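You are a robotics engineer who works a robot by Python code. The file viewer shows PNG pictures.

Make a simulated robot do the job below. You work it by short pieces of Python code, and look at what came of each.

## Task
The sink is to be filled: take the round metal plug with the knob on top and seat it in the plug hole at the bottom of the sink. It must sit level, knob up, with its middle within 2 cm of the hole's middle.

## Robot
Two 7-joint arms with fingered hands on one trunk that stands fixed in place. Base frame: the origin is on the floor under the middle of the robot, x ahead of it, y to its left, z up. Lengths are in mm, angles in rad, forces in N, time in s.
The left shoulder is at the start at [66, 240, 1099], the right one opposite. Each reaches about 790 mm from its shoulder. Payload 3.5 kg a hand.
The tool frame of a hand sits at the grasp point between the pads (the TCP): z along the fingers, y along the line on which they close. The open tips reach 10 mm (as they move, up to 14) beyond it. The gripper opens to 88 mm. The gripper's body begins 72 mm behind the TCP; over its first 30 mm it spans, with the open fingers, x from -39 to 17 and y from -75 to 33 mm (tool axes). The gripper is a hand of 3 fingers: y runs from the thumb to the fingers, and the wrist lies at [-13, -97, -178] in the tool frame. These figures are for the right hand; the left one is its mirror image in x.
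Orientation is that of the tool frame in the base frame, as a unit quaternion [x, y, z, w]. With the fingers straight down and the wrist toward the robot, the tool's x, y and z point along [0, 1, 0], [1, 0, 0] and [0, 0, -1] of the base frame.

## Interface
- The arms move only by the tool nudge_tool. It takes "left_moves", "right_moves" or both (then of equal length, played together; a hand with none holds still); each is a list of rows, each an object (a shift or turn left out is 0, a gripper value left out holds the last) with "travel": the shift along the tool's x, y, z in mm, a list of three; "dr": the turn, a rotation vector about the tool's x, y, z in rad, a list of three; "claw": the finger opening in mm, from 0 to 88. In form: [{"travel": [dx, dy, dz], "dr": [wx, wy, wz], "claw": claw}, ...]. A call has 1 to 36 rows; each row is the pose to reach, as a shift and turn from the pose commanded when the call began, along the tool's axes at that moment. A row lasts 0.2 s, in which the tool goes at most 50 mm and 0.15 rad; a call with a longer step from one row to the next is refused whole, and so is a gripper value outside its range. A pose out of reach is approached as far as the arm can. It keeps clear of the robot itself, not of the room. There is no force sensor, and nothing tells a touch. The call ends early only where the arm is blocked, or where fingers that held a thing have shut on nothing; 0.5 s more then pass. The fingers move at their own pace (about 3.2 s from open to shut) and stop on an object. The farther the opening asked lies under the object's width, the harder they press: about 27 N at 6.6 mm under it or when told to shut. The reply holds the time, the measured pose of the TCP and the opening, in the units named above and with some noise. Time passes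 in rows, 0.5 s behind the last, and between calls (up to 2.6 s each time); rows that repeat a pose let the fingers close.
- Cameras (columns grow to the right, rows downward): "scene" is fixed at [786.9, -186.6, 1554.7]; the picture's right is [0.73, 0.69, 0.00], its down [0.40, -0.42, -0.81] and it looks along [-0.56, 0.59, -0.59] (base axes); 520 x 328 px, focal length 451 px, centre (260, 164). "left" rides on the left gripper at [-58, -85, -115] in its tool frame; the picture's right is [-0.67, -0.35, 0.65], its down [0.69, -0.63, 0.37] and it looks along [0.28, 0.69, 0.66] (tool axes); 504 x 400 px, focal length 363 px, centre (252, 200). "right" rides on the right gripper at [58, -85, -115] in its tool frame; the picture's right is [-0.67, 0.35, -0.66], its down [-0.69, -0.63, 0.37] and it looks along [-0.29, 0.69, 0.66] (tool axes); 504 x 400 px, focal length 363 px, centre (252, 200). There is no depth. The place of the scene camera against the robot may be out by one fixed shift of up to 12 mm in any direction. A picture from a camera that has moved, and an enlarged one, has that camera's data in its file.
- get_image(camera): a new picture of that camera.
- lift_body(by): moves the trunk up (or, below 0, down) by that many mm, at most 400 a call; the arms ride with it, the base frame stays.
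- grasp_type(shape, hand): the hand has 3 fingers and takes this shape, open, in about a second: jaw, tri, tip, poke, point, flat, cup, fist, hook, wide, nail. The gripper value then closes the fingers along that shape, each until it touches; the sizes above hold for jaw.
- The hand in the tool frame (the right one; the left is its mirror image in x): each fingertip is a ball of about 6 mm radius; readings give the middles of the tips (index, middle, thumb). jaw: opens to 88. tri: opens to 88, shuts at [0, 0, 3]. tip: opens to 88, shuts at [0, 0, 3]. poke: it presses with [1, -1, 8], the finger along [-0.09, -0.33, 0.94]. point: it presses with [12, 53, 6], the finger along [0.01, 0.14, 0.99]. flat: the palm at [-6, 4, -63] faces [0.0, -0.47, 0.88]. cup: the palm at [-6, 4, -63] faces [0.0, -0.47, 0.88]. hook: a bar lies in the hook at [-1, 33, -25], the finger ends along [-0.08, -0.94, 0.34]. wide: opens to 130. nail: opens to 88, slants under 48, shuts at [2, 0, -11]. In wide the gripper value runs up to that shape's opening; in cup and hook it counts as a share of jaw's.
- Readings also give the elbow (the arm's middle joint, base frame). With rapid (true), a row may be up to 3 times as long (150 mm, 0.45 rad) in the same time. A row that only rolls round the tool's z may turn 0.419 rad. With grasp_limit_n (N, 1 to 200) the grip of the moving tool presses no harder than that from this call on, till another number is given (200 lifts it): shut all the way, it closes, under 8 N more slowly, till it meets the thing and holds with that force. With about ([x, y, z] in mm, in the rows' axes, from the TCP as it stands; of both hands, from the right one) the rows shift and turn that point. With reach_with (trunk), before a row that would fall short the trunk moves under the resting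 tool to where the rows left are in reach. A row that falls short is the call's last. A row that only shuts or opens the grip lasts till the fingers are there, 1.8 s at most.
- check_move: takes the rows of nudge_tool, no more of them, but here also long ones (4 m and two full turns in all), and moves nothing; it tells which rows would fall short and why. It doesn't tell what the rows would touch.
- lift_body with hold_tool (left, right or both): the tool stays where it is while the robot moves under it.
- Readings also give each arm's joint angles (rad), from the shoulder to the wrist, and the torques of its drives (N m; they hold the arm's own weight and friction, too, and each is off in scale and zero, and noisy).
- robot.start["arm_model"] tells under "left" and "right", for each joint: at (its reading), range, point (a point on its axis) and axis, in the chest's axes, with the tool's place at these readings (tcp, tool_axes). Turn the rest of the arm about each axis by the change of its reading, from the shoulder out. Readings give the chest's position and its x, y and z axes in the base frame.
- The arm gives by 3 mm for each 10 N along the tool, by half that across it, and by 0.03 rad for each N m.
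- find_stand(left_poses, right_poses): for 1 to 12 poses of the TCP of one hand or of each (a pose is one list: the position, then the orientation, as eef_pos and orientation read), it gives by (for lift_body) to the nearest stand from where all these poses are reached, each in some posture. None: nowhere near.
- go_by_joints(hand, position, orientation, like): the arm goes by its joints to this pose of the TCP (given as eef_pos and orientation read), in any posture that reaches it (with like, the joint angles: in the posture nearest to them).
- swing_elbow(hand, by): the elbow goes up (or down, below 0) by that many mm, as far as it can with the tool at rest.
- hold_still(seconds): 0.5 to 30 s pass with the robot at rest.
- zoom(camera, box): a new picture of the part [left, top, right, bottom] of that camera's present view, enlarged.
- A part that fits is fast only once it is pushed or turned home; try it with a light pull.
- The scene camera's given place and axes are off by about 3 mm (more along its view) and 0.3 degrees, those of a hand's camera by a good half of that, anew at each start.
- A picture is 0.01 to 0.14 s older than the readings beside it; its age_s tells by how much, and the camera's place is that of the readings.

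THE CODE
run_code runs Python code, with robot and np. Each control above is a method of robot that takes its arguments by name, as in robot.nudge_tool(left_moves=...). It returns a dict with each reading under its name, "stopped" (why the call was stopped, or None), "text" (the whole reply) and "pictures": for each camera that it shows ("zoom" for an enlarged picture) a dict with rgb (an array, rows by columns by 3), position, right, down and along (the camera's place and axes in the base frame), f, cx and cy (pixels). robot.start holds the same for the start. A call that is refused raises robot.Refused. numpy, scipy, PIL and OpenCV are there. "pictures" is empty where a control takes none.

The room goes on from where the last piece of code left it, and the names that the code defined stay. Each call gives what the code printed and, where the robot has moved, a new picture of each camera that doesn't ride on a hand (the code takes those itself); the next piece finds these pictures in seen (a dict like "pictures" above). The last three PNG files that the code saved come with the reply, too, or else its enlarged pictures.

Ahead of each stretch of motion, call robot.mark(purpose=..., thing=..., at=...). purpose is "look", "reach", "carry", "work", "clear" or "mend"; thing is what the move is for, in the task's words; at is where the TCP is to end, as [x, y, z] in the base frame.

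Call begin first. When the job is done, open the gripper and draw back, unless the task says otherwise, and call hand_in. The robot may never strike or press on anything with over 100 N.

Request:
begin()

```text
The code runs in /workdir/runs/start0.
time: 0.0
left_eef_pos: [360.5, 392.4, 1211.8]
left_orientation: [0.707, 0.707, 0.0, 0.0]
left_gripper_width: 88.0
left_shape: jaw
left_fingertips: [[-5.8, 48.8, 2.0], [9.4, 50.1, 3.0], [-0.4, -49.7, 1.3]]
left_joint angles: [-0.045, 1.803, 1.166, 1.915, 2.592, -2.204, 1.339]
left_joint torques: [3.76, 8.28, 4.48, -2.22, -0.12, -0.02, 0.07]
left_elbow: [98.5, 525.8, 1189.9]
right_eef_pos: [463.3, 64.9, 1191.2]
right_orientation: [0.706, 0.708, 0.0, -0.001]
right_gripper_width: 87.4
right_shape: jaw
right_fingertips: [[5.2, 48.6, 1.7], [-9.1, 50.4, 3.5], [-0.2, -50.3, 1.1]]
right_joint angles: [2.592, 0.644, -1.59, 1.539, -1.871, 1.709, -2.244]
right_joint torques: [9.88, 5.73, 4.02, -4.73, -0.25, -0.2, 0.12]
right_elbow: [284.3, -228.3, 1357.3]
trunk travel left (down, up): [-184.0, 270.0]
chest position: [31.6, 1.8, 1105.2]
chest axes: [[0.981, 0.0001, -0.1942], [-0.0004, 1.0, -0.0017], [0.1942, 0.0018, 0.981]]
at 0 s; pictures: scene
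```

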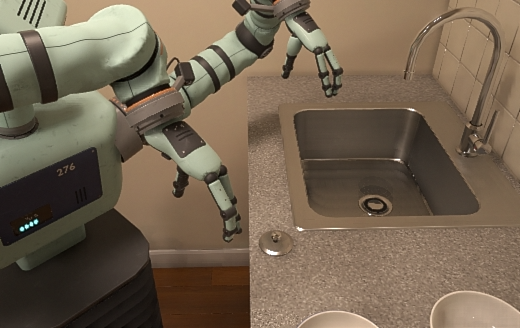

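```python
from PIL import Image
import json
print({k:(v if k not in('pictures','arm_model') else None) for k,v in robot.start.items()})
print(robot.start['arm_model'])
def save(p,name,scale=1):
    im=Image.fromarray(np.asarray(p['rgb']).astype(np.uint8))
    if scale!=1: im=im.resize((int(im.width*scale),int(im.height*scale)),Image.LANCZOS)
    im.save(name)
def meta(p): return {k:v for k,v in p.items() if k!='rgb'}
S=robot.get_image(camera='scene')['pictures']['scene']; save(S,'s.png',2.5); print(meta(S))
L0=robot.get_image(camera='left')['pictures']['left']; save(L0,'l.png',2);print(meta(L0))
R0=robot.get_image(camera='right')['pictures']['right']; save(R0,'r.png',2);print(meta(R0))
```

```text
{'stopped': None, 'text': 'time: 0.0\nleft_eef_pos: [360.5, 392.4, 1211.8]\nleft_orientation: [0.707, 0.707, 0.0, 0.0]\nleft_gripper_width: 88.0\nleft_shape: jaw\nleft_fingertips: [[-5.8, 48.8, 2.0], [9.4, 50.1, 3.0], [-0.4, -49.7, 1.3]]\nleft_joint angles: [-0.045, 1.803, 1.166, 1.915, 2.592, -2.204, 1.339]\nleft_joint torques: [3.76, 8.28, 4.48, -2.22, -0.12, -0.02, 0.07]\nleft_elbow: [98.5, 525.8, 1189.9]\nright_eef_pos: [463.3, 64.9, 1191.2]\nright_orientation: [0.706, 0.708, 0.0, -0.001]\nright_gripper_width: 87.4\nright_shape: jaw\nright_fingertips: [[5.2, 48.6, 1.7], [-9.1, 50.4, 3.5], [-0.2, -50.3, 1.1]]\nright_joint angles: [2.592, 0.644, -1.59, 1.539, -1.871, 1.709, -2.244]\nright_joint torques: [9.88, 5.73, 4.02, -4.73, -0.25, -0.2, 0.12]\nright_elbow: [284.3, -228.3, 1357.3]\ntrunk travel left (down, up): [-184.0, 270.0]\nchest position: [31.6, 1.8, 1105.2]\nchest axes: [[0.981, 0.0001, -0.1942], [-0.0004, 1.0, -0.0017], [0.1942, 0.0018, 0.981]]', 'time': 0.0, 'left_eef_pos': [360.5, 392.4, 1211.8], 'left_orientation': [0.707, 0.707, 0.0, 0.0], 'left_gripper_width':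 88.0, 'left_shape': 'jaw', 'left_fingertips': [[-5.8, 48.8, 2.0], [9.4, 50.1, 3.0], [-0.4, -49.7, 1.3]], 'left_joint angles': [-0.045, 1.803, 1.166, 1.915, 2.592, -2.204, 1.339], 'left_joint torques': [3.76, 8.28, 4.48, -2.22, -0.12, -0.02, 0.07], 'left_elbow': [98.5, 525.8, 1189.9], 'right_eef_pos': [463.3, 64.9, 1191.2], 'right_orientation': [0.706, 0.708, 0.0, -0.001], 'right_gripper_width': 87.4, 'right_shape': 'jaw', 'right_fingertips': [[5.2, 48.6, 1.7], [-9.1, 50.4, 3.5], [-0.2, -50.3, 1.1]], 'right_joint angles': [2.592, 0.644, -1.59, 1.539, -1.871, 1.709, -2.244], 'right_joint torques': [9.88, 5.73, 4.02, -4.73, -0.25, -0.2, 0.12], 'right_elbow': [284.3, -228.3, 1357.3], 'trunk travel left (down, up)': [-184.0, 270.0], 'chest position': [31.6, 1.8, 1105.2], 'chest axes': [[0.981, 0.0001, -0.1942], [-0.0004, 1.0, -0.0017], [0.1942, 0.0018, 0.981]], 'pictures': None, 'arm_model': None}
{'left': {'at': [-0.04451, 1.80327, 1.16605, 1.91445, 2.59164, -2.20453, 1.33937], 'range': [[-1.15192, 2.96706], [-0.40143, 2.56563], [-2.56563, 2.56563], [0.03491, 2.51327], [-2.86234, 2.86234], [-2.86234, 2.86234], [-3.00197, 3.00197]], 'point': [[36.8, 171.1, 1.1], [35.9, 238.5, 1.2], [35.6, 326.3, 22.2], [47.2, 525.4, 96.4], [88.7, 501.9, 179.7], [168.0, 400.2, 325.1], [209.0, 400.3, 288.6]], 'axis': [[0.0011, -0.9548, -0.2972], [0.9991, 0.0136, -0.0399], [0.0039, -0.9727, -0.2321], [0.9019, 0.1037, -0.4194], [-0.4081, 0.5232, -0.7481], [-0.9341, -0.1976, -0.2973], [-0.7467, -0.0019, 0.6652]], 'slides': [False, False, False, False, False, False, False], 'tcp': [297.8, 388.0, 169.7], 'tool_axes': [[0.0001, 1.0, 0.0029], [0.9806, -0.0006, 0.196], [0.196, 0.0029, -0.9806]]}, 'right': {'at': [2.59129, 0.64403, -1.58999, 1.53886, -1.87082, 1.7092, -2.24484], 'range': [[-1.15192, 2.96706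], [-0.40143, 2.56563], [-2.56563, 2.56563], [0.03491, 2.51327], [-2.86234, 2.86234], [-2.86234, 2.86234], [-3.00197, 3.00197]], 'point': [[37.0, -174.9, 0.5], [47.3, -231.5, 35.7], [91.6, -239.3, 114.0], [200.4, -229.1, 296.5], [233.4, -143.1, 323.1], [273.9, 47.0, 326.3], [314.9, 47.2, 289.7]], 'axis': [[-0.0005, -0.9558, 0.2939], [0.8537, -0.1534, -0.4976], [0.4901, -0.0864, 0.8674], [-0.8502, 0.1723, 0.4975], [0.208, 0.978, 0.0167], [-0.0785, 0.5424, -0.8365], [0.7458, 0.0028, -0.6661]], 'slides': [False, False, False, False, False, False, False], 'tcp': [403.5, 60.3, 170.8], 'tool_axes': [[-0.0015, 1.0, 0.0025], [0.9809, 0.001, 0.1948], [0.1948, 0.0027, -0.9809]]}}
{'position': array([ 786.9, -186.6, 1554.7]), 'right': array([0.726 , 0.6877, 0.    ]), 'down': array([ 0.4025, -0.425 , -0.8108]), 'along': array([-0.5576,  0.5887, -0.5853]), 'f': 450.6, 'cx': 260.0, 'cy': 164.0, 'age_s': 0.046}
{'position': array([ 274.9,  333.4, 1324.9]), 'right': array([-0.349 , -0.6707, -0.6544]), 'down': array([-0.6302,  0.6848, -0.3658]), 'along': array([ 0.6936,  0.2847, -0.6618]), 'f': 362.8, 'cx': 252.0, 'cy': 200.0, 'age_s': 0.028}
{'position': array([ 378. ,  122.2, 1307. ]), 'right': array([ 0.3508, -0.668 ,  0.6563]), 'down': array([-0.6289, -0.6874, -0.3635]), 'along': array([ 0.694 , -0.2853, -0.6612]), 'f': 362.8, 'cx': 252.0, 'cy': 200.0, 'age_s': 0.046}
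at 0 s; pictures: s.png, l.png, r.png
```

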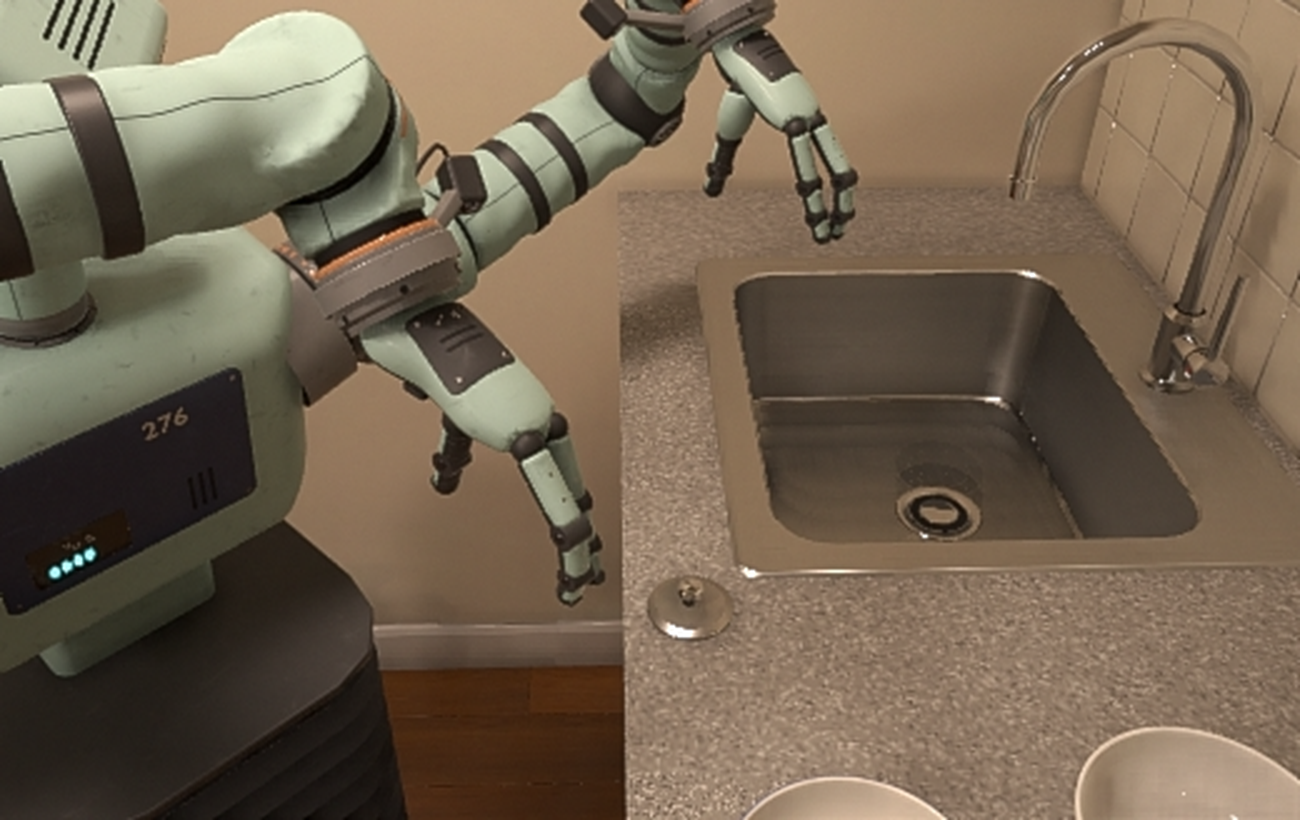

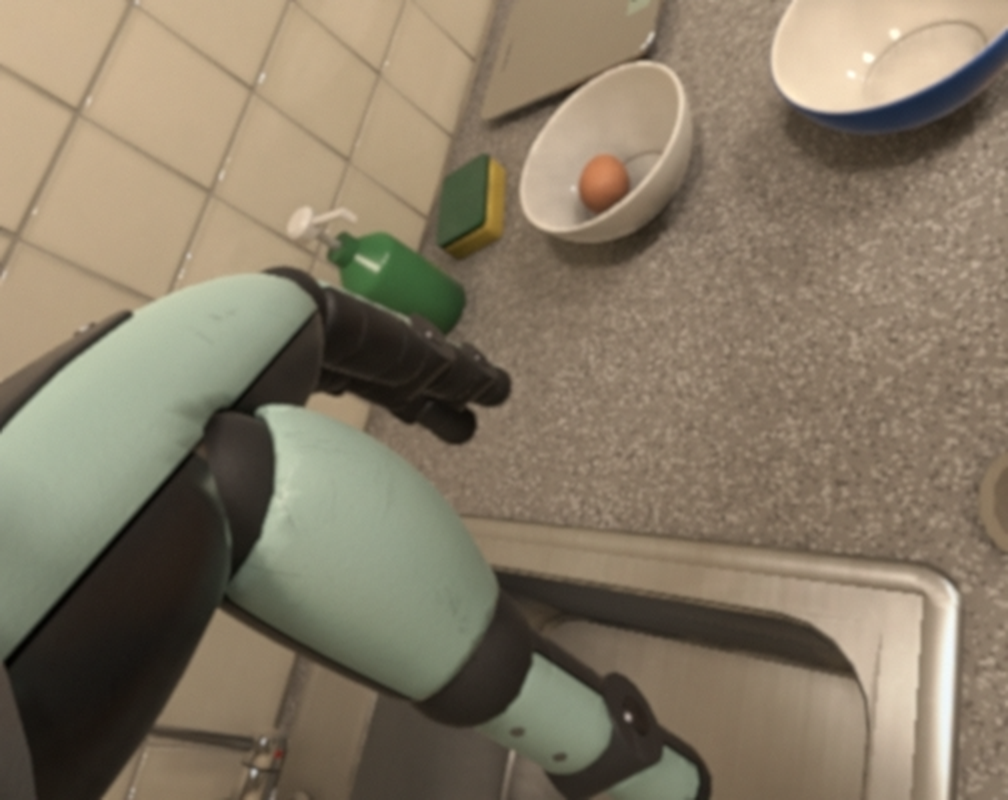

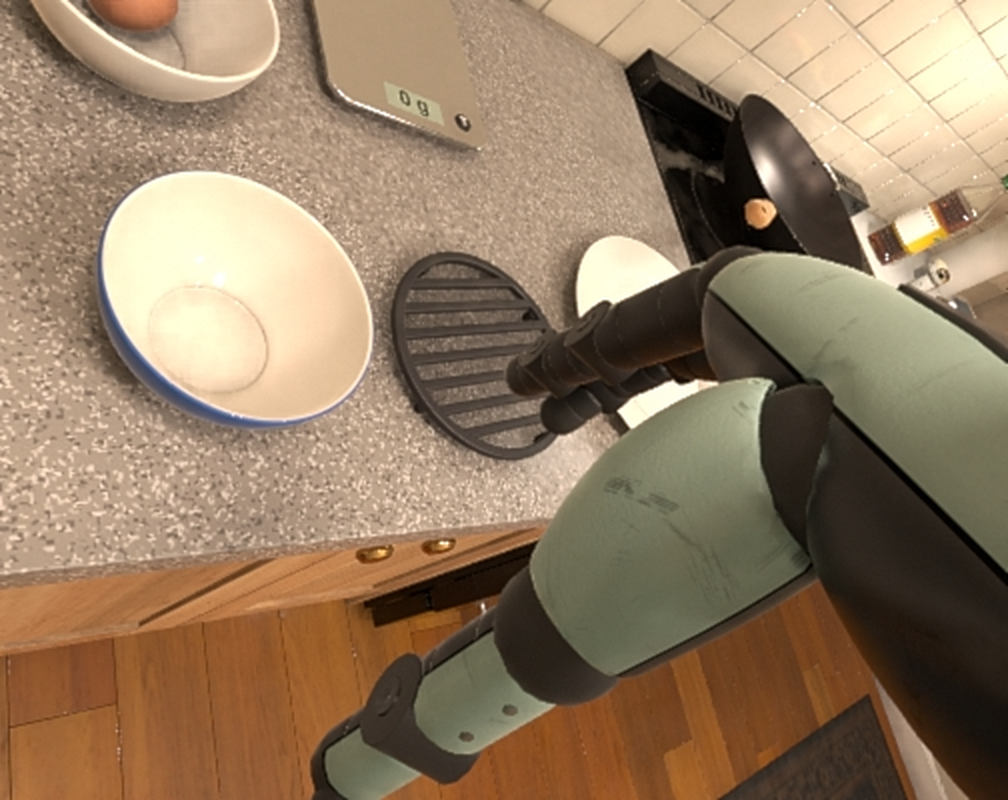

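```python
Zp=robot.zoom(camera='scene',box=[246,220,306,265])['pictures']['zoom']; save(Zp,'zp.png',2); print(meta(Zp),Zp['rgb'].shape)
Zh=robot.zoom(camera='scene',box=[340,175,410,228])['pictures']['zoom']; save(Zh,'zh.png',2); print(meta(Zh))
Zl=robot.zoom(camera='left',box=[384,200,504,340])['pictures']['zoom']; save(Zl,'zl.png',2); print(meta(Zl))
def ray(p,u,v):
    d=np.array(p['along'])+np.array(p['right'])*(u-p['cx'])/p['f']+np.array(p['down'])*(v-p['cy'])/p['f']
    return np.array(p['position'],float),d/np.linalg.norm(d)
def onz(p,u,v,z):
    o,d=ray(p,u,v); return o+d*(z-o[2])/d[2]
def tri(*rs):
    A=np.zeros((3,3));b=np.zeros(3)
    for o,d in rs:
        M=np.eye(3)-np.outer(d,d);A+=M;b+=M@o
    x=np.linalg.solve(A,b)
    return x,[float(np.linalg.norm(np.cross(x-o,d))) for o,d in rs]
def proj(p,X):
    v=np.array(X,float)-p['position']; z=v@p['along']
    return np.array([p['cx']+p['f']*(v@p['right'])/z,p['cy']+p['f']*(v@p['down'])/z])
print(tri(ray(S,742/2.5,574/2.5),ray(L0,950/2,572/2)))
print(tri(ray(S,1180/2.5,340/2.5),ray(L0,265/2,770/2)))
```

```text
{'position': array([ 786.9, -186.6, 1554.7]), 'right': array([0.726 , 0.6877, 0.    ]), 'down': array([ 0.4025, -0.425 , -0.8108]), 'along': array([-0.5576,  0.5887, -0.5853]), 'f': 3284.3, 'cx': 143.4, 'cy': -408.2, 'age_s': 0.046} (328, 520, 3)
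{'position': array([ 786.9, -186.6, 1554.7]), 'right': array([0.726 , 0.6877, 0.    ]), 'down': array([ 0.4025, -0.425 , -0.8108]), 'along': array([-0.5576,  0.5887, -0.5853]), 'f': 2788.5, 'cx': -451.7, 'cy': -68.1, 'age_s': 0.046}
{'position': array([ 274.9,  333.4, 1324.9]), 'right': array([-0.349 , -0.6707, -0.6544]), 'down': array([-0.6302,  0.6848, -0.3658]), 'along': array([ 0.6936,  0.2847, -0.6618]), 'f': 1036.6, 'cx': -216.0, 'cy': 0.0, 'age_s': 0.028}
(array([389.84524525, 343.84122297, 917.5154421 ]), [2.518646189829188, 2.5186461898290826])
(array([534.61726821, 790.1302242 , 992.65743515]), [4.7934706815020585, 4.793470681501987])
at 0 s; pictures: zp.png, zh.png, zl.png
```

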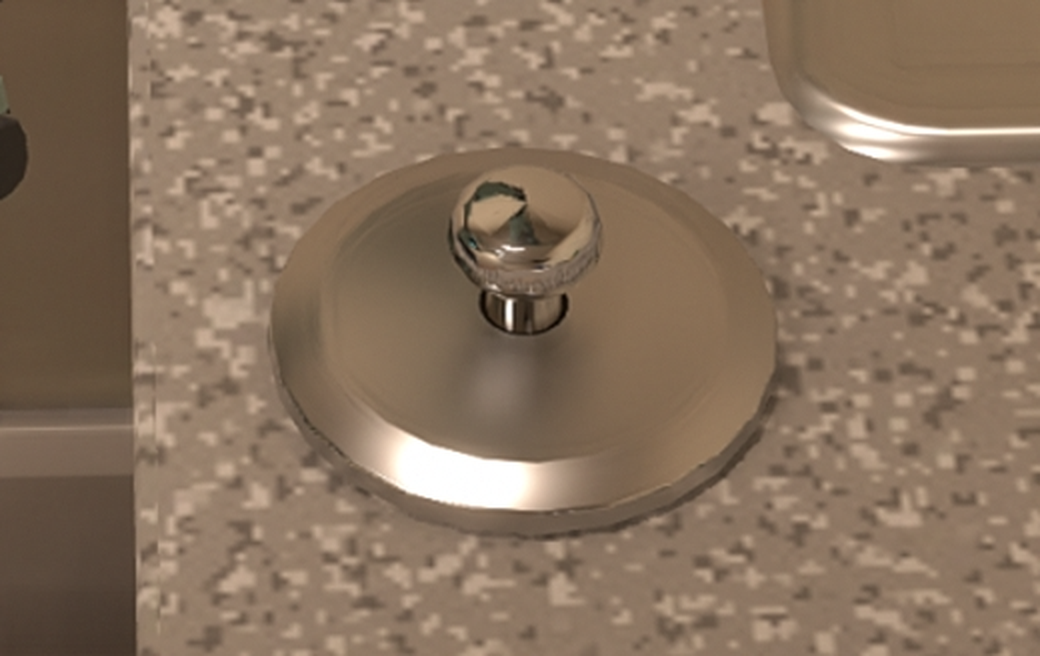

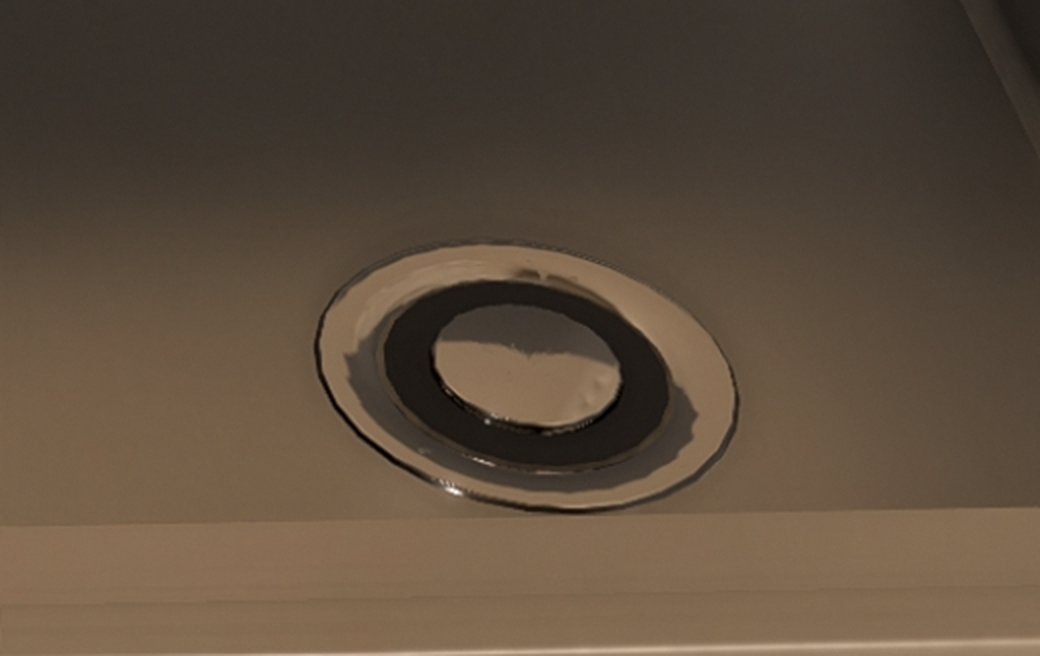

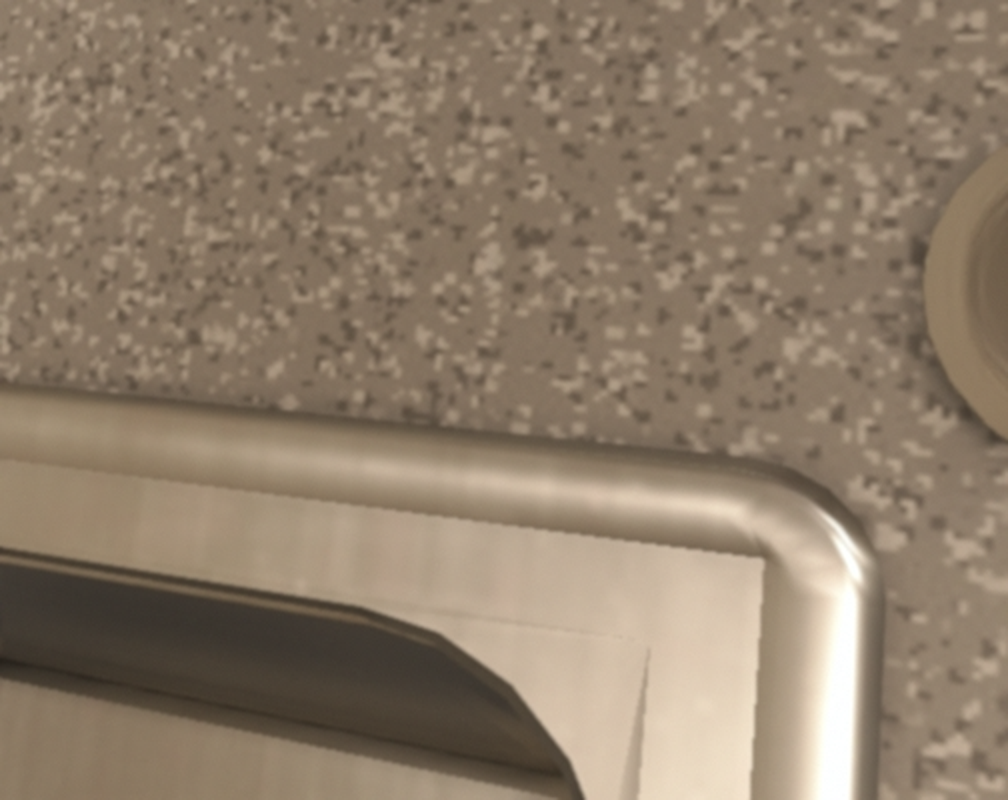

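```python
import cv2
from scipy import ndimage as ndi
def ortho(p,z,x0,x1,y0,y1,res=1.0,shift=(0,0,0)):
    xs=np.arange(x0,x1,res);ys=np.arange(y0,y1,res)
    X,Y=np.meshgrid(xs,ys,indexing='ij')
    V=np.stack([X,Y,np.full_like(X,z)],-1)-(np.array(p['position'])+shift)
    zz=V@p['along'];u=p['cx']+p['f']*(V@p['right'])/zz-0.5;v=p['cy']+p['f']*(V@p['down'])/zz-0.5
    img=cv2.remap(np.asarray(p['rgb']).astype(np.uint8),u.astype(np.float32),v.astype(np.float32),cv2.INTER_LINEAR)
    h,w=p['rgb'].shape[:2]
    m=(u>0)&(u<w-1)&(v>0)&(v<h-1)&(zz>0)
    img[~m]=0
    return img,m
ims=[ortho(p,917,0,900,-100,950,1.5)[0][::-1,::-1] for p in (S,L0,R0)]
for i,n in zip(ims,'abc'): Image.fromarray(np.ascontiguousarray(i)).save(n+'.png')
print(onz(Zp,523/2,333/2,922),onz(Zp,268/2,333/2,922),onz(Zp,777/2,333/2,922))
```

```text
[385.73993215 282.42436331 922.        ] [361.21760613 259.1957082  922.        ] [410.1660922  305.56192565 922.        ]
at 0 s; pictures: a.png, b.png, c.png
```

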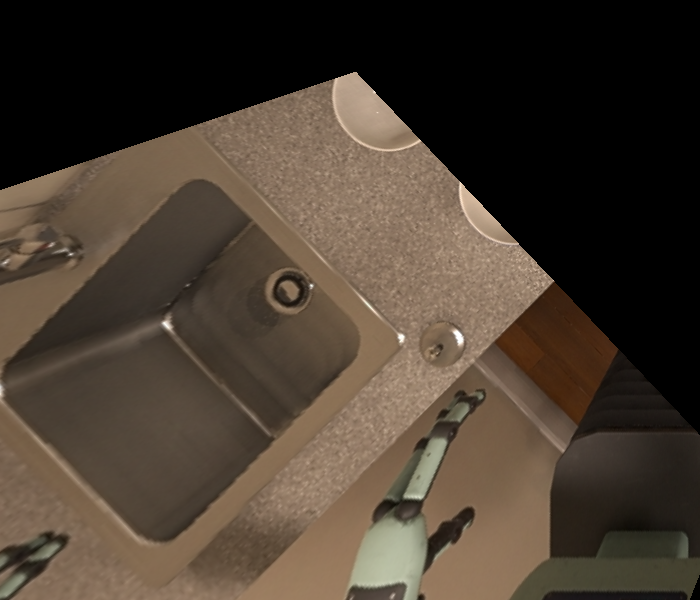

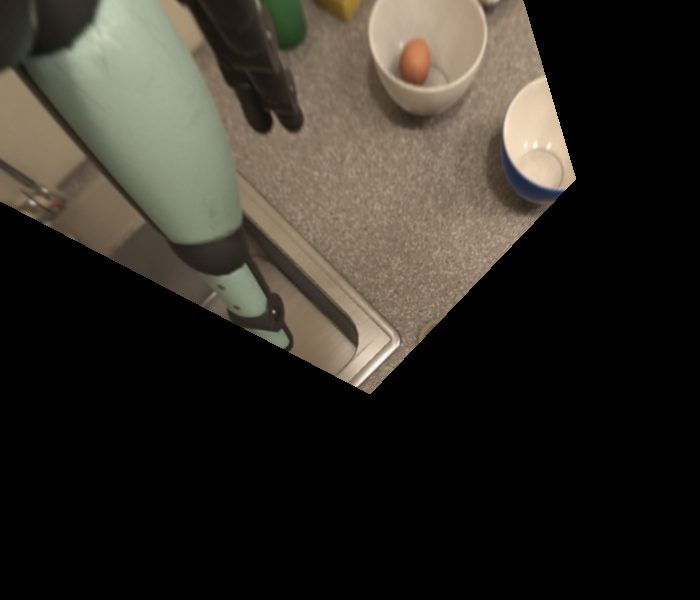

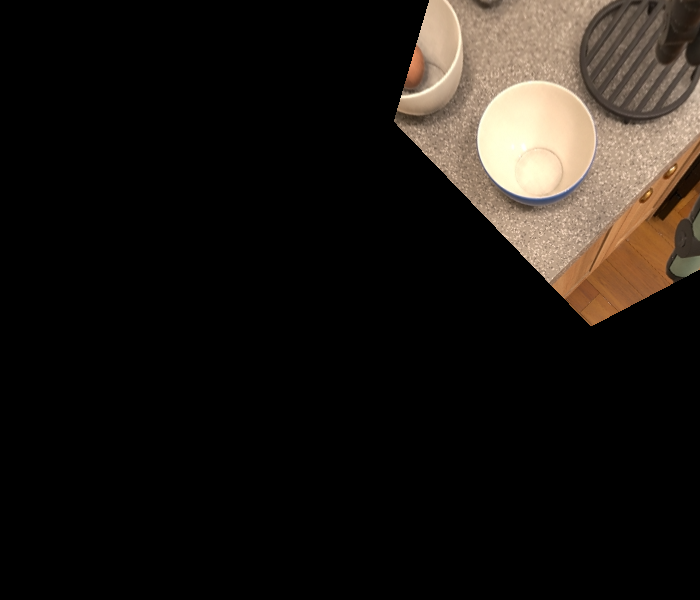

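```python
def Z(cam,box): return robot.zoom(camera=cam,box=[int(b) for b in box])['pictures']['zoom']
def hp(img,m,s1=1,s2=6):
    g=img.astype(float).mean(-1)
    return (ndi.gaussian_filter(g,s1)-ndi.gaussian_filter(g,s2))*ndi.binary_erosion(m,iterations=int(2*s2))
def match(pa,pb,z,box,res=0.5,mx=40):
    a,ma=ortho(pa,z,*box,res);b,mb=ortho(pb,z,*box,res)
    a=hp(a,ma,1.5,6);b=hp(b,mb,1.5,6)
    a=np.clip(a,-12,12);b=np.clip(b,-12,12)
    from scipy.signal import fftconvolve
    c=fftconvolve(a,b[::-1,::-1],'full');cy,cx=np.array(a.shape)-1
    c=c[cy-mx:cy+mx+1,cx-mx:cx+mx+1]/np.sqrt((a*a*mb).sum()*(b*b*ma).sum())
    i=np.unravel_index(c.argmax(),c.shape)
    return (np.array(i)-mx)*res,round(float(c.max()),3)
X=[670,280,917]
print(proj(L0,X),proj(R0,X))
ZL1=Z('left',[320,0,440,130]); ZR1=Z('right',[0,20,140,150])
for z in (905,910,915,920,925):
    print(z,match(ZL1,ZR1,z,(630,780,220,330)))
ZS1=Z('scene',[270,225,370,290]); ZL2=Z('left',[354,170,504,290])
for z in (905,910,915,920,925):
    print(z,match(ZL2,ZS1,z,(420,540,260,370)))
Zf=Z('scene',[165,165,255,245]);save(Zf,'a.png',2)
Zg=Z('scene',[275,40,355,100]);save(Zg,'b.png',2)
from scipy.spatial.transform import Rotation as Rot
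st=robot.start
for h,p in (('right',Zf),('left',Zg)):
    R=Rot.from_quat(st[h+'_orientation'])
    for t in st[h+'_fingertips']:
        print(h,2*proj(p,np.array(st[h+'_eef_pos'])+R.apply(t)))
```

```text
[365.10702857 106.45003361] [25.90574275 68.72220361]
905 (array([-2., -3.]), 0.727)
910 (array([-3.,  0.]), 0.706)
915 (array([-4. ,  2.5]), 0.669)
920 (array([-5.,  5.]), 0.634)
925 (array([-6. ,  7.5]), 0.61)
905 (array([12.5, -5.5]), 0.773)
910 (array([ 7.5, -1.5]), 0.869)
915 (array([2.5, 2.5]), 0.905)
920 (array([-2.5,  6.5]), 0.858)
925 (array([-7.5, 10.5]), 0.761)
right [765.81147812 535.69545607]
right [701.57189749 604.70044077]
right [289.69025204 240.3403767 ]
left [707.31034976 594.04501907]
left [772.15782166 569.60434079]
left [237.37335873 389.14568671]
at 0 s; pictures: a.png, b.png
```

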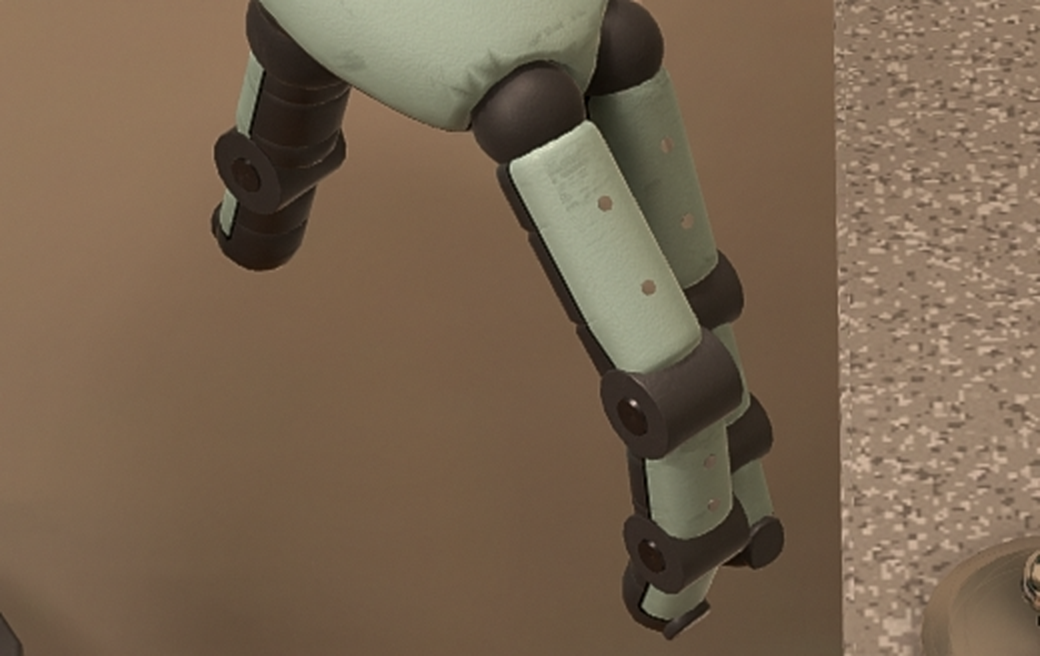

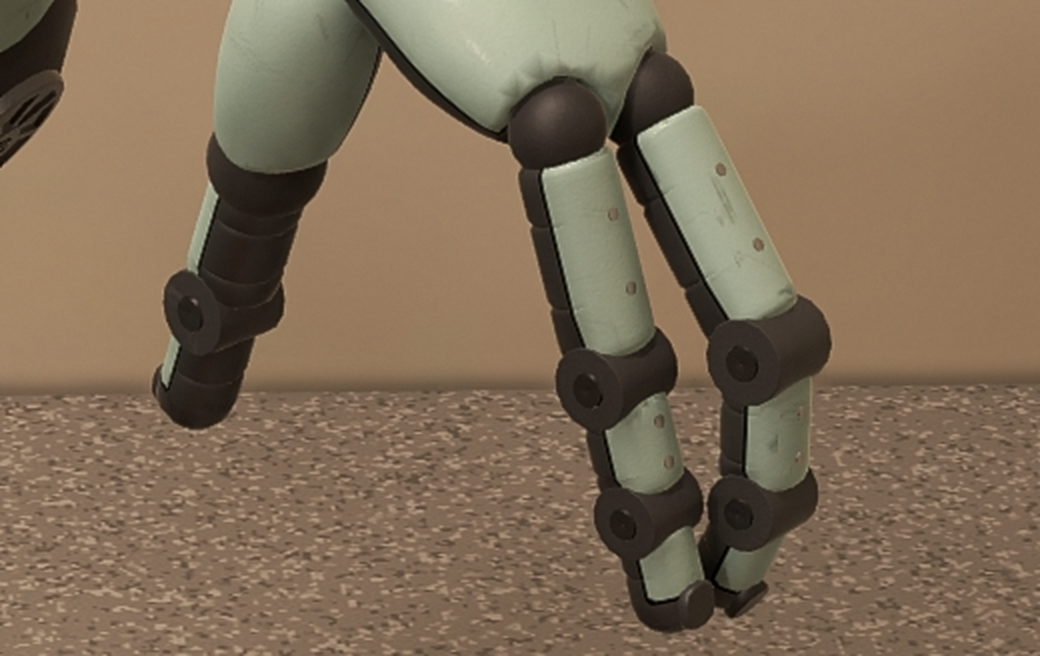

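```python
Zs=Z('scene',[275,90,495,235]);save(Zs,'a.png',2.5)
Zl2=Z('left',[160,250,450,400]);save(Zl2,'b.png',2.5)
Zt=Z('scene',[380,0,520,170]);save(Zt,'c.png',2.5)
sh=np.array([2.5,2.5,0])
def sS(p):
    q=dict(p);q['position']=np.array(p['position'])+sh;return q
S1=sS(S)
e1=np.array([0.726,0.6877,0]);e2=np.array([-0.6877,0.726,0])
for n,(u,v) in dict(nearL=(820,541),nearR=(1170,538),farL=(770,274),farR=(1020,270),left1=(738,300),left2=(772,505),right1=(1060,295),right2=(1198,505),edge1=(619,200),edge2=(626,800)).items():
    P=onz(S1,u/2.5,v/2.5,918);print(n,P.round(),(P@e1).round(),(P@e2).round())
for z in (700,720,740,760,780):
    P=onz(sS(Zh),527/2,376/2,z);print(z,P.round(),(P@e1).round(),(P@e2).round(), (onz(S1,880/2.5,400/2.5,z)@e2).round(),(onz(S1,1075/2.5,520/2.5,z)@e1).round())
```

```text
nearL [413. 418. 918.] 588.0 19.0
nearR [623. 622. 918.] 880.0 23.0
farL [ 99. 748. 918.] 586.0 475.0
farR [304. 956. 918.] 878.0 485.0
left1 [110. 676. 918.] 545.0 415.0
left2 [356. 427. 918.] 552.0 65.0
right1 [366. 934. 918.] 908.0 427.0
right2 [623. 680. 918.] 920.0 65.0
edge1 [-168.  768.  918.] 406.0 673.0
edge2 [471. 130. 918.] 431.0 -229.0
700 [356. 756. 700.] 779.0 304.0 530.0 932.0
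720 [366. 734. 720.] 771.0 281.0 502.0 920.0
740 [376. 712. 740.] 763.0 258.0 474.0 909.0
760 [387. 690. 760.] 755.0 235.0 445.0 898.0
780 [397. 668. 780.] 748.0 212.0 417.0 886.0
at 0 s; pictures: a.png, b.png, c.png
```

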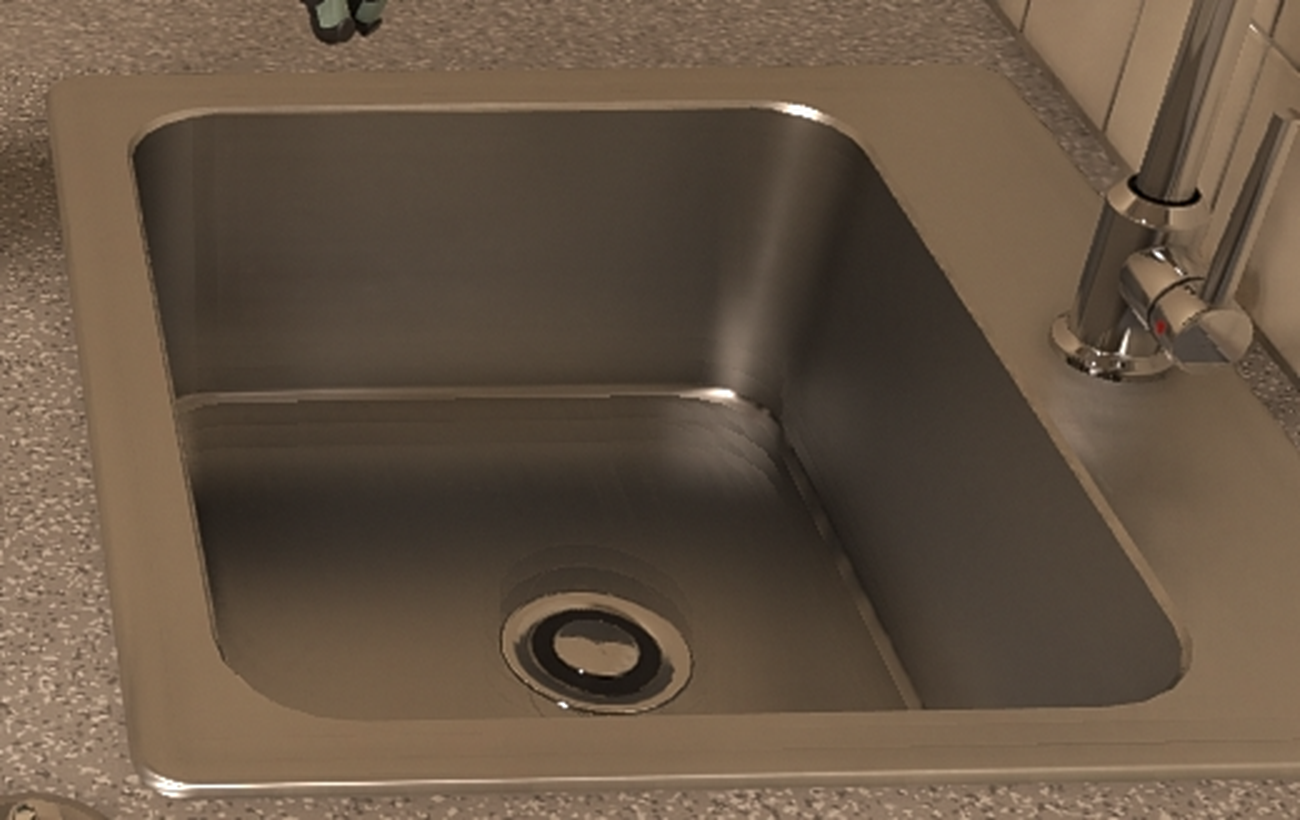

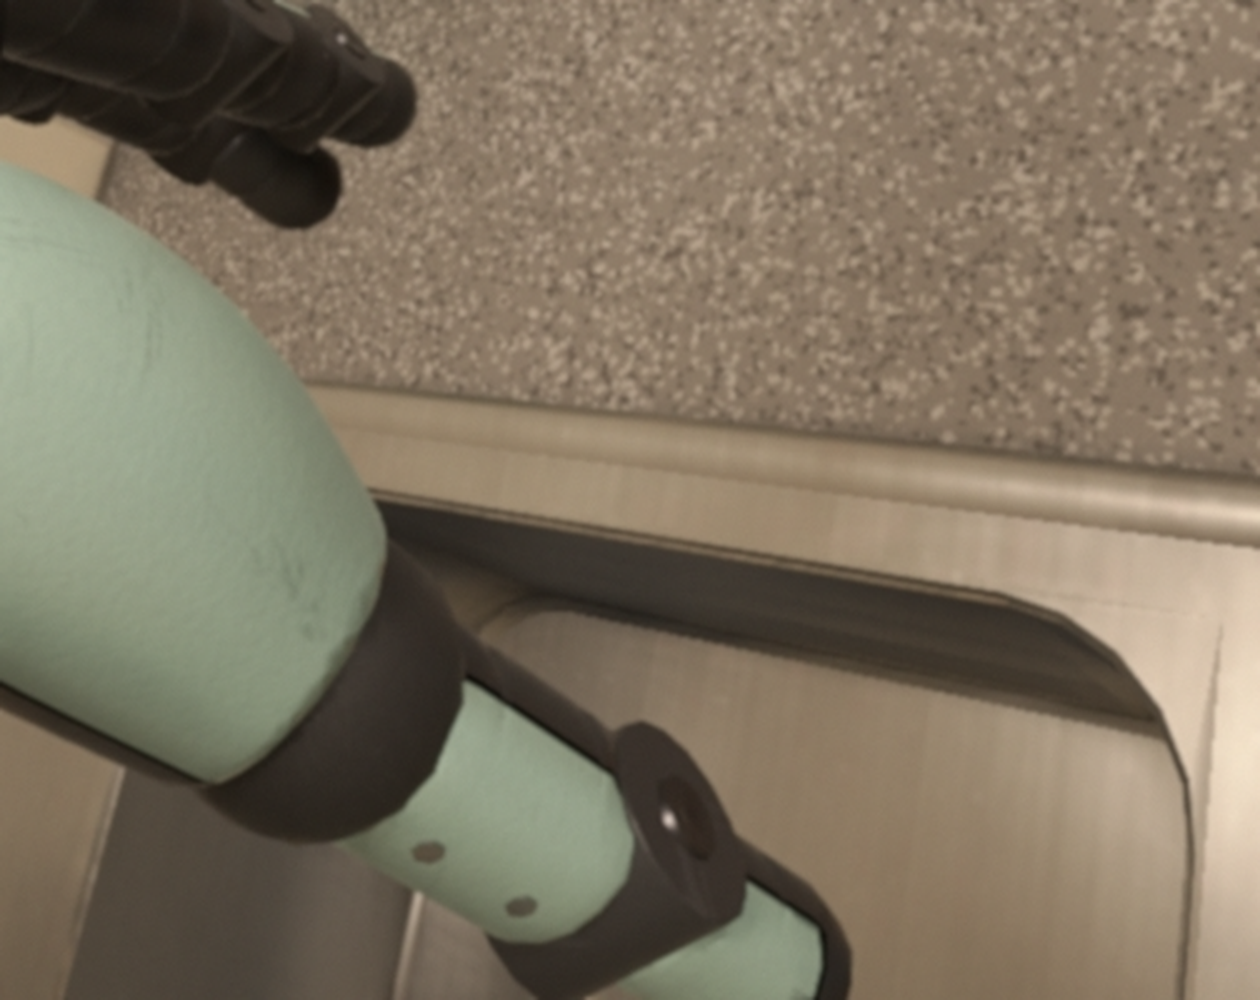

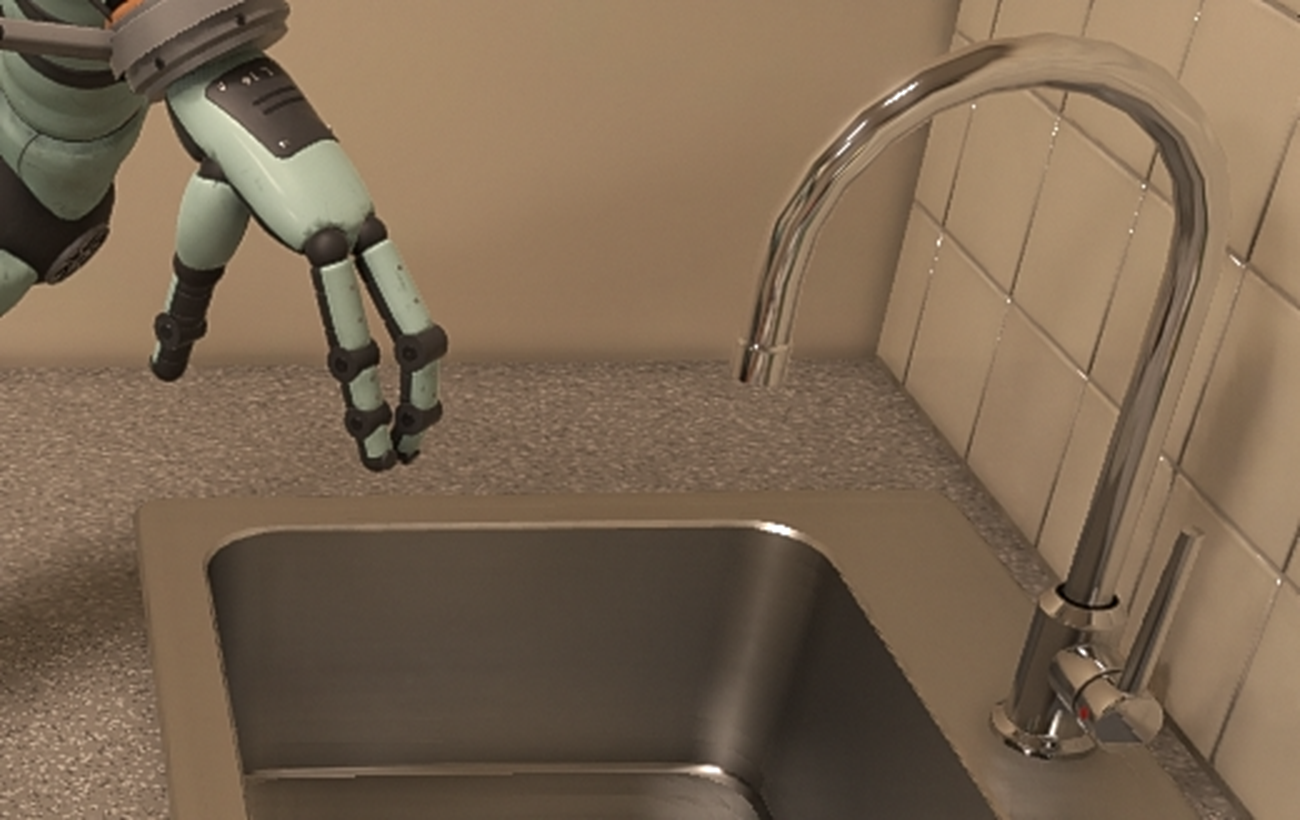

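```python
R_down=Rot.from_matrix(np.array([[0,1,0],[1,0,0],[0,0,-1]]).T)
def ori(yaw,pitch=0): return Rot.from_euler('z',yaw,degrees=True)*Rot.from_euler('y',-pitch,degrees=True)*R_down
cur_p=np.array(st['left_eef_pos']);cur_R=Rot.from_quat(st['left_orientation'])
def row(p,R,claw=None):
    r={'travel':[float(x) for x in cur_R.inv().apply(np.array(p,float)-cur_p)],'dr':[float(x) for x in (cur_R.inv()*R).as_rotvec()]}
    if claw is not None: r['claw']=float(claw)
    return r
for y0,y1 in ((0,45),(10,50),(0,30)):
    W=[([386,287,1010],ori(y0)),([386,287,937],ori(y0)),([386,287,990],ori(y0)),([382,520,990],ori((y0+y1)/2)),([379,705,850],ori(y1)),([379,705,765],ori(y1))]
    print(robot.check_move(left_moves=[row(*w) for w in W])['text'])
    print(robot.find_stand(left_poses=[list(map(float,w[0]))+list(map(float,w[1].as_quat())) for w in W])['text'])
# spout
for (u,v) in ((760,380),(1050,60),(1045,735)):
    o,d=ray(sS(Zt),u/2.5,v/2.5);t=(252-o@e2)/(d@e2);P=o+t*d;print(P.round(),P@e1)
```

```text
every row is in reach
left fingertips at the last pose, as now bent (base frame): [[415.0, 735.0, 763.0], [405.0, 745.0, 762.0], [341.0, 668.0, 764.0]]
by: 0.0
every row is in reach
left fingertips at the last pose, as now bent (base frame): [[412.0, 738.0, 763.0], [402.0, 748.0, 762.0], [344.0, 665.0, 764.0]]
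by: 0.0
every row is in reach
left fingertips at the last pose, as now bent (base frame): [[421.0, 724.0, 763.0], [415.0, 737.0, 762.0], [333.0, 679.0, 764.0]]
by: 0.0
[ 391.  718. 1119.] 777.5351456672585
[ 460.  783. 1267.] 872.1732617098855
[526. 845. 920.] 963.256017911543
at 0 s; pictures: scene
```

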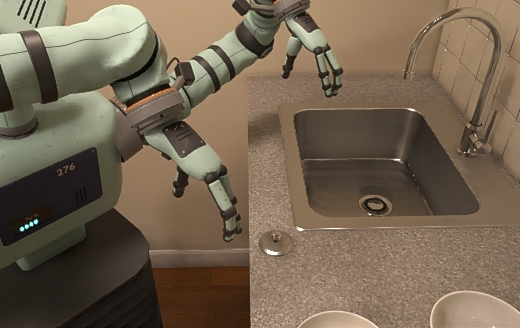

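```python
AM=robot.start['arm_model']['left']
def fk(q,rd):
    Rm=np.eye(3);t=np.zeros(3);pts=[]
    for i in range(7):
        p=np.array(AM['point'][i]);a=np.array(AM['axis'][i]);a=a/np.linalg.norm(a)
        pts.append(Rm@p+t)
        Ri=Rot.from_rotvec(a*(q[i]-AM['at'][i])).as_matrix()
        t=Rm@(p-Ri@p)+t;Rm=Rm@Ri
    C=np.array(rd['chest axes']).T;c=np.array(rd['chest position'])
    return C@(Rm@np.array(AM['tcp'])+t)+c,Rot.from_matrix(C@Rm@np.array(AM['tool_axes']).T),np.array(pts)@C.T+c
def ik(q,p,R,rd):
    q=np.array(q,float)
    for _ in range(30):
        p0,R0_,_=fk(q,rd);e=np.r_[(p-p0)/300,(R*R0_.inv()).as_rotvec()]
        if np.linalg.norm(e)<1e-4:break
        J=np.zeros((6,7))
        for i in range(7):
            d=q.copy();d[i]+=1e-5;p1,R1,_=fk(d,rd);J[:,i]=np.r_[(p1-p0)/300,(R1*R0_.inv()).as_rotvec()]/1e-5
        q+=J.T@np.linalg.solve(J@J.T+1e-4*np.eye(6),e)
    return q
def sim(W,rd):
    q=np.array(rd['left_joint angles'])
    for a,b in zip(W[:-1],W[1:]):
        for s in np.linspace(0,1,11)[1:]:
            w=np.array(a)*(1-s)+np.array(b)*s
            q=ik(q,w[:3],ori(w[3]),rd)
        _,_,P=fk(q,rd)
        print(b,q.round(2),'elbow',P[3].round(),(P[3]@e1).round(),'j5',P[4].round(),'j6',P[5].round(),(P[5]@e1).round(),'wr',P[6].round())
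for y0,y1 in ((0,45),(0,15),(-10,0)):
    sim([[360.5,392.4,1211.8,0],[386,287,1010,y0],[386,287,937,y0],[386,287,990,y0],[382,520,990,(y0+y1)/2],[379,705,850,y1],[379,705,765,y1]],st);print()
```

```text
[386, 287, 1010, 0] [-0.18  1.87  0.65  2.47  1.79 -1.39  1.52] elbow [ 109.  524. 1196.] 439.0 j5 [ 182.  461. 1201.] j6 [ 289.  300. 1188.] 416.0 wr [ 322.  300. 1144.]
[386, 287, 937, 0] [-0.33  1.99  0.46  2.52  1.35 -1.11  1.66] elbow [ 125.  513. 1215.] 443.0 j5 [ 195.  454. 1186.] j6 [ 289.  300. 1115.] 416.0 wr [ 322.  300. 1071.]
[386, 287, 990, 0] [-0.2   1.89  0.6   2.49  1.69 -1.33  1.54] elbow [ 111.  523. 1196.] 440.0 j5 [ 184.  461. 1194.] j6 [ 289.  300. 1168.] 416.0 wr [ 322.  300. 1124.]
[382, 520, 990, 22.5] [-0.32  1.33  0.87  2.08  1.73 -1.74  1.14] elbow [  26.  537. 1056.] 388.0 j5 [ 115.  542. 1092.] j6 [ 288.  495. 1168.] 549.0 wr [ 318.  507. 1124.]
[379, 705, 850, 45] [-0.1   1.12  0.59  1.47  1.25 -1.4   0.84] elbow [ 48. 519. 982.] 391.0 j5 [124. 576. 988.] j6 [ 302.  645. 1028.] 663.0 wr [325. 669. 984.]
[379, 705, 765, 45] [-0.04  0.99  0.47  1.36  1.07 -1.19  0.73] elbow [ 54. 500. 944.] 383.0 j5 [127. 561. 933.] j6 [302. 645. 943.] 663.0 wr [325. 669. 899.]

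[386, 287, 1010, 0] [-0.18  1.87  0.65  2.47  1.79 -1.39  1.52] elbow [ 109.  524. 1196.] 439.0 j5 [ 182.  461. 1201.] j6 [ 289.  300. 1188.] 416.0 wr [ 322.  300. 1144.]
[386, 287, 937, 0] [-0.33  1.99  0.46  2.52  1.35 -1.11  1.66] elbow [ 125.  513. 1215.] 443.0 j5 [ 195.  454. 1186.] j6 [ 289.  300. 1115.] 416.0 wr [ 322.  300. 1071.]
[386, 287, 990, 0] [-0.2   1.89  0.6   2.49  1.69 -1.33  1.54] elbow [ 111.  523. 1196.] 440.0 j5 [ 184.  461. 1194.] j6 [ 289.  300. 1168.] 416.0 wr [ 322.  300. 1124.]
[382, 520, 990, 7.5] [-0.28  1.28  0.88  2.01  1.85 -1.69  0.78] elbow [  26.  535. 1042.] 387.0 j5 [ 113.  549. 1082.] j6 [ 284.  520. 1168.] 564.0 wr [ 317.  524. 1124.]
[379, 705, 850, 15] [ 0.    1.07  0.71  1.28  1.57 -1.46  0.07] elbow [ 65. 513. 968.] 400.0 j5 [128. 585. 976.] j6 [ 282.  692. 1028.] 681.0 wr [314. 701. 984.]
[379, 705, 765, 15] [ 0.07  0.94  0.65  1.16  1.45 -1.29 -0.13] elbow [ 76. 492. 932.] 394.0 j5 [134. 568. 922.] j6 [282. 692. 943.] 681.0 wr [314. 701. 899.]

[386, 287, 1010, -10] [-0.11  1.79  0.6   2.44  1.84 -1.34  1.25] elbow [ 103.  531. 1172.] 440.0 j5 [ 179.  473. 1184.] j6 [ 293.  316. 1188.] 430.0 wr [ 325.  311. 1144.]
[386, 287, 937, -10] [-0.18  1.87  0.33  2.5   1.42 -1.05  1.34] elbow [ 110.  526. 1187.] 442.0 j5 [ 185.  470. 1166.] j6 [ 293.  316. 1115.] 430.0 wr [ 325.  311. 1071.]
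[386, 287, 990, -10] [-0.13  1.79  0.54  2.47  1.74 -1.28  1.26] elbow [ 103.  532. 1171.] 440.0 j5 [ 179.  474. 1175.] j6 [ 293.  316. 1168.] 430.0 wr [ 325.  311. 1124.]
[382, 520, 990, -5.0] [-0.25  1.27  0.88  1.93  1.99 -1.69  0.51] elbow [  30.  534. 1038.] 389.0 j5 [ 115.  556. 1078.] j6 [ 287.  541. 1168.] 580.0 wr [ 320.  538. 1124.]
[379, 705, 850, 0] [ 0.08  1.1   0.71  1.13  1.76 -1.58 -0.25] elbow [ 84. 516. 976.] 416.0 j5 [140. 594. 980.] j6 [ 282.  718. 1028.] 698.0 wr [315. 718. 984.]
[379, 705, 765, 0] [ 0.15  0.98  0.66  0.98  1.64 -1.43 -0.47] elbow [ 97. 498. 942.] 413.0 j5 [148. 578. 928.] j6 [282. 718. 943.] 698.0 wr [315. 718. 899.]
at 0 s; pictures: none, as the robot has not moved
```

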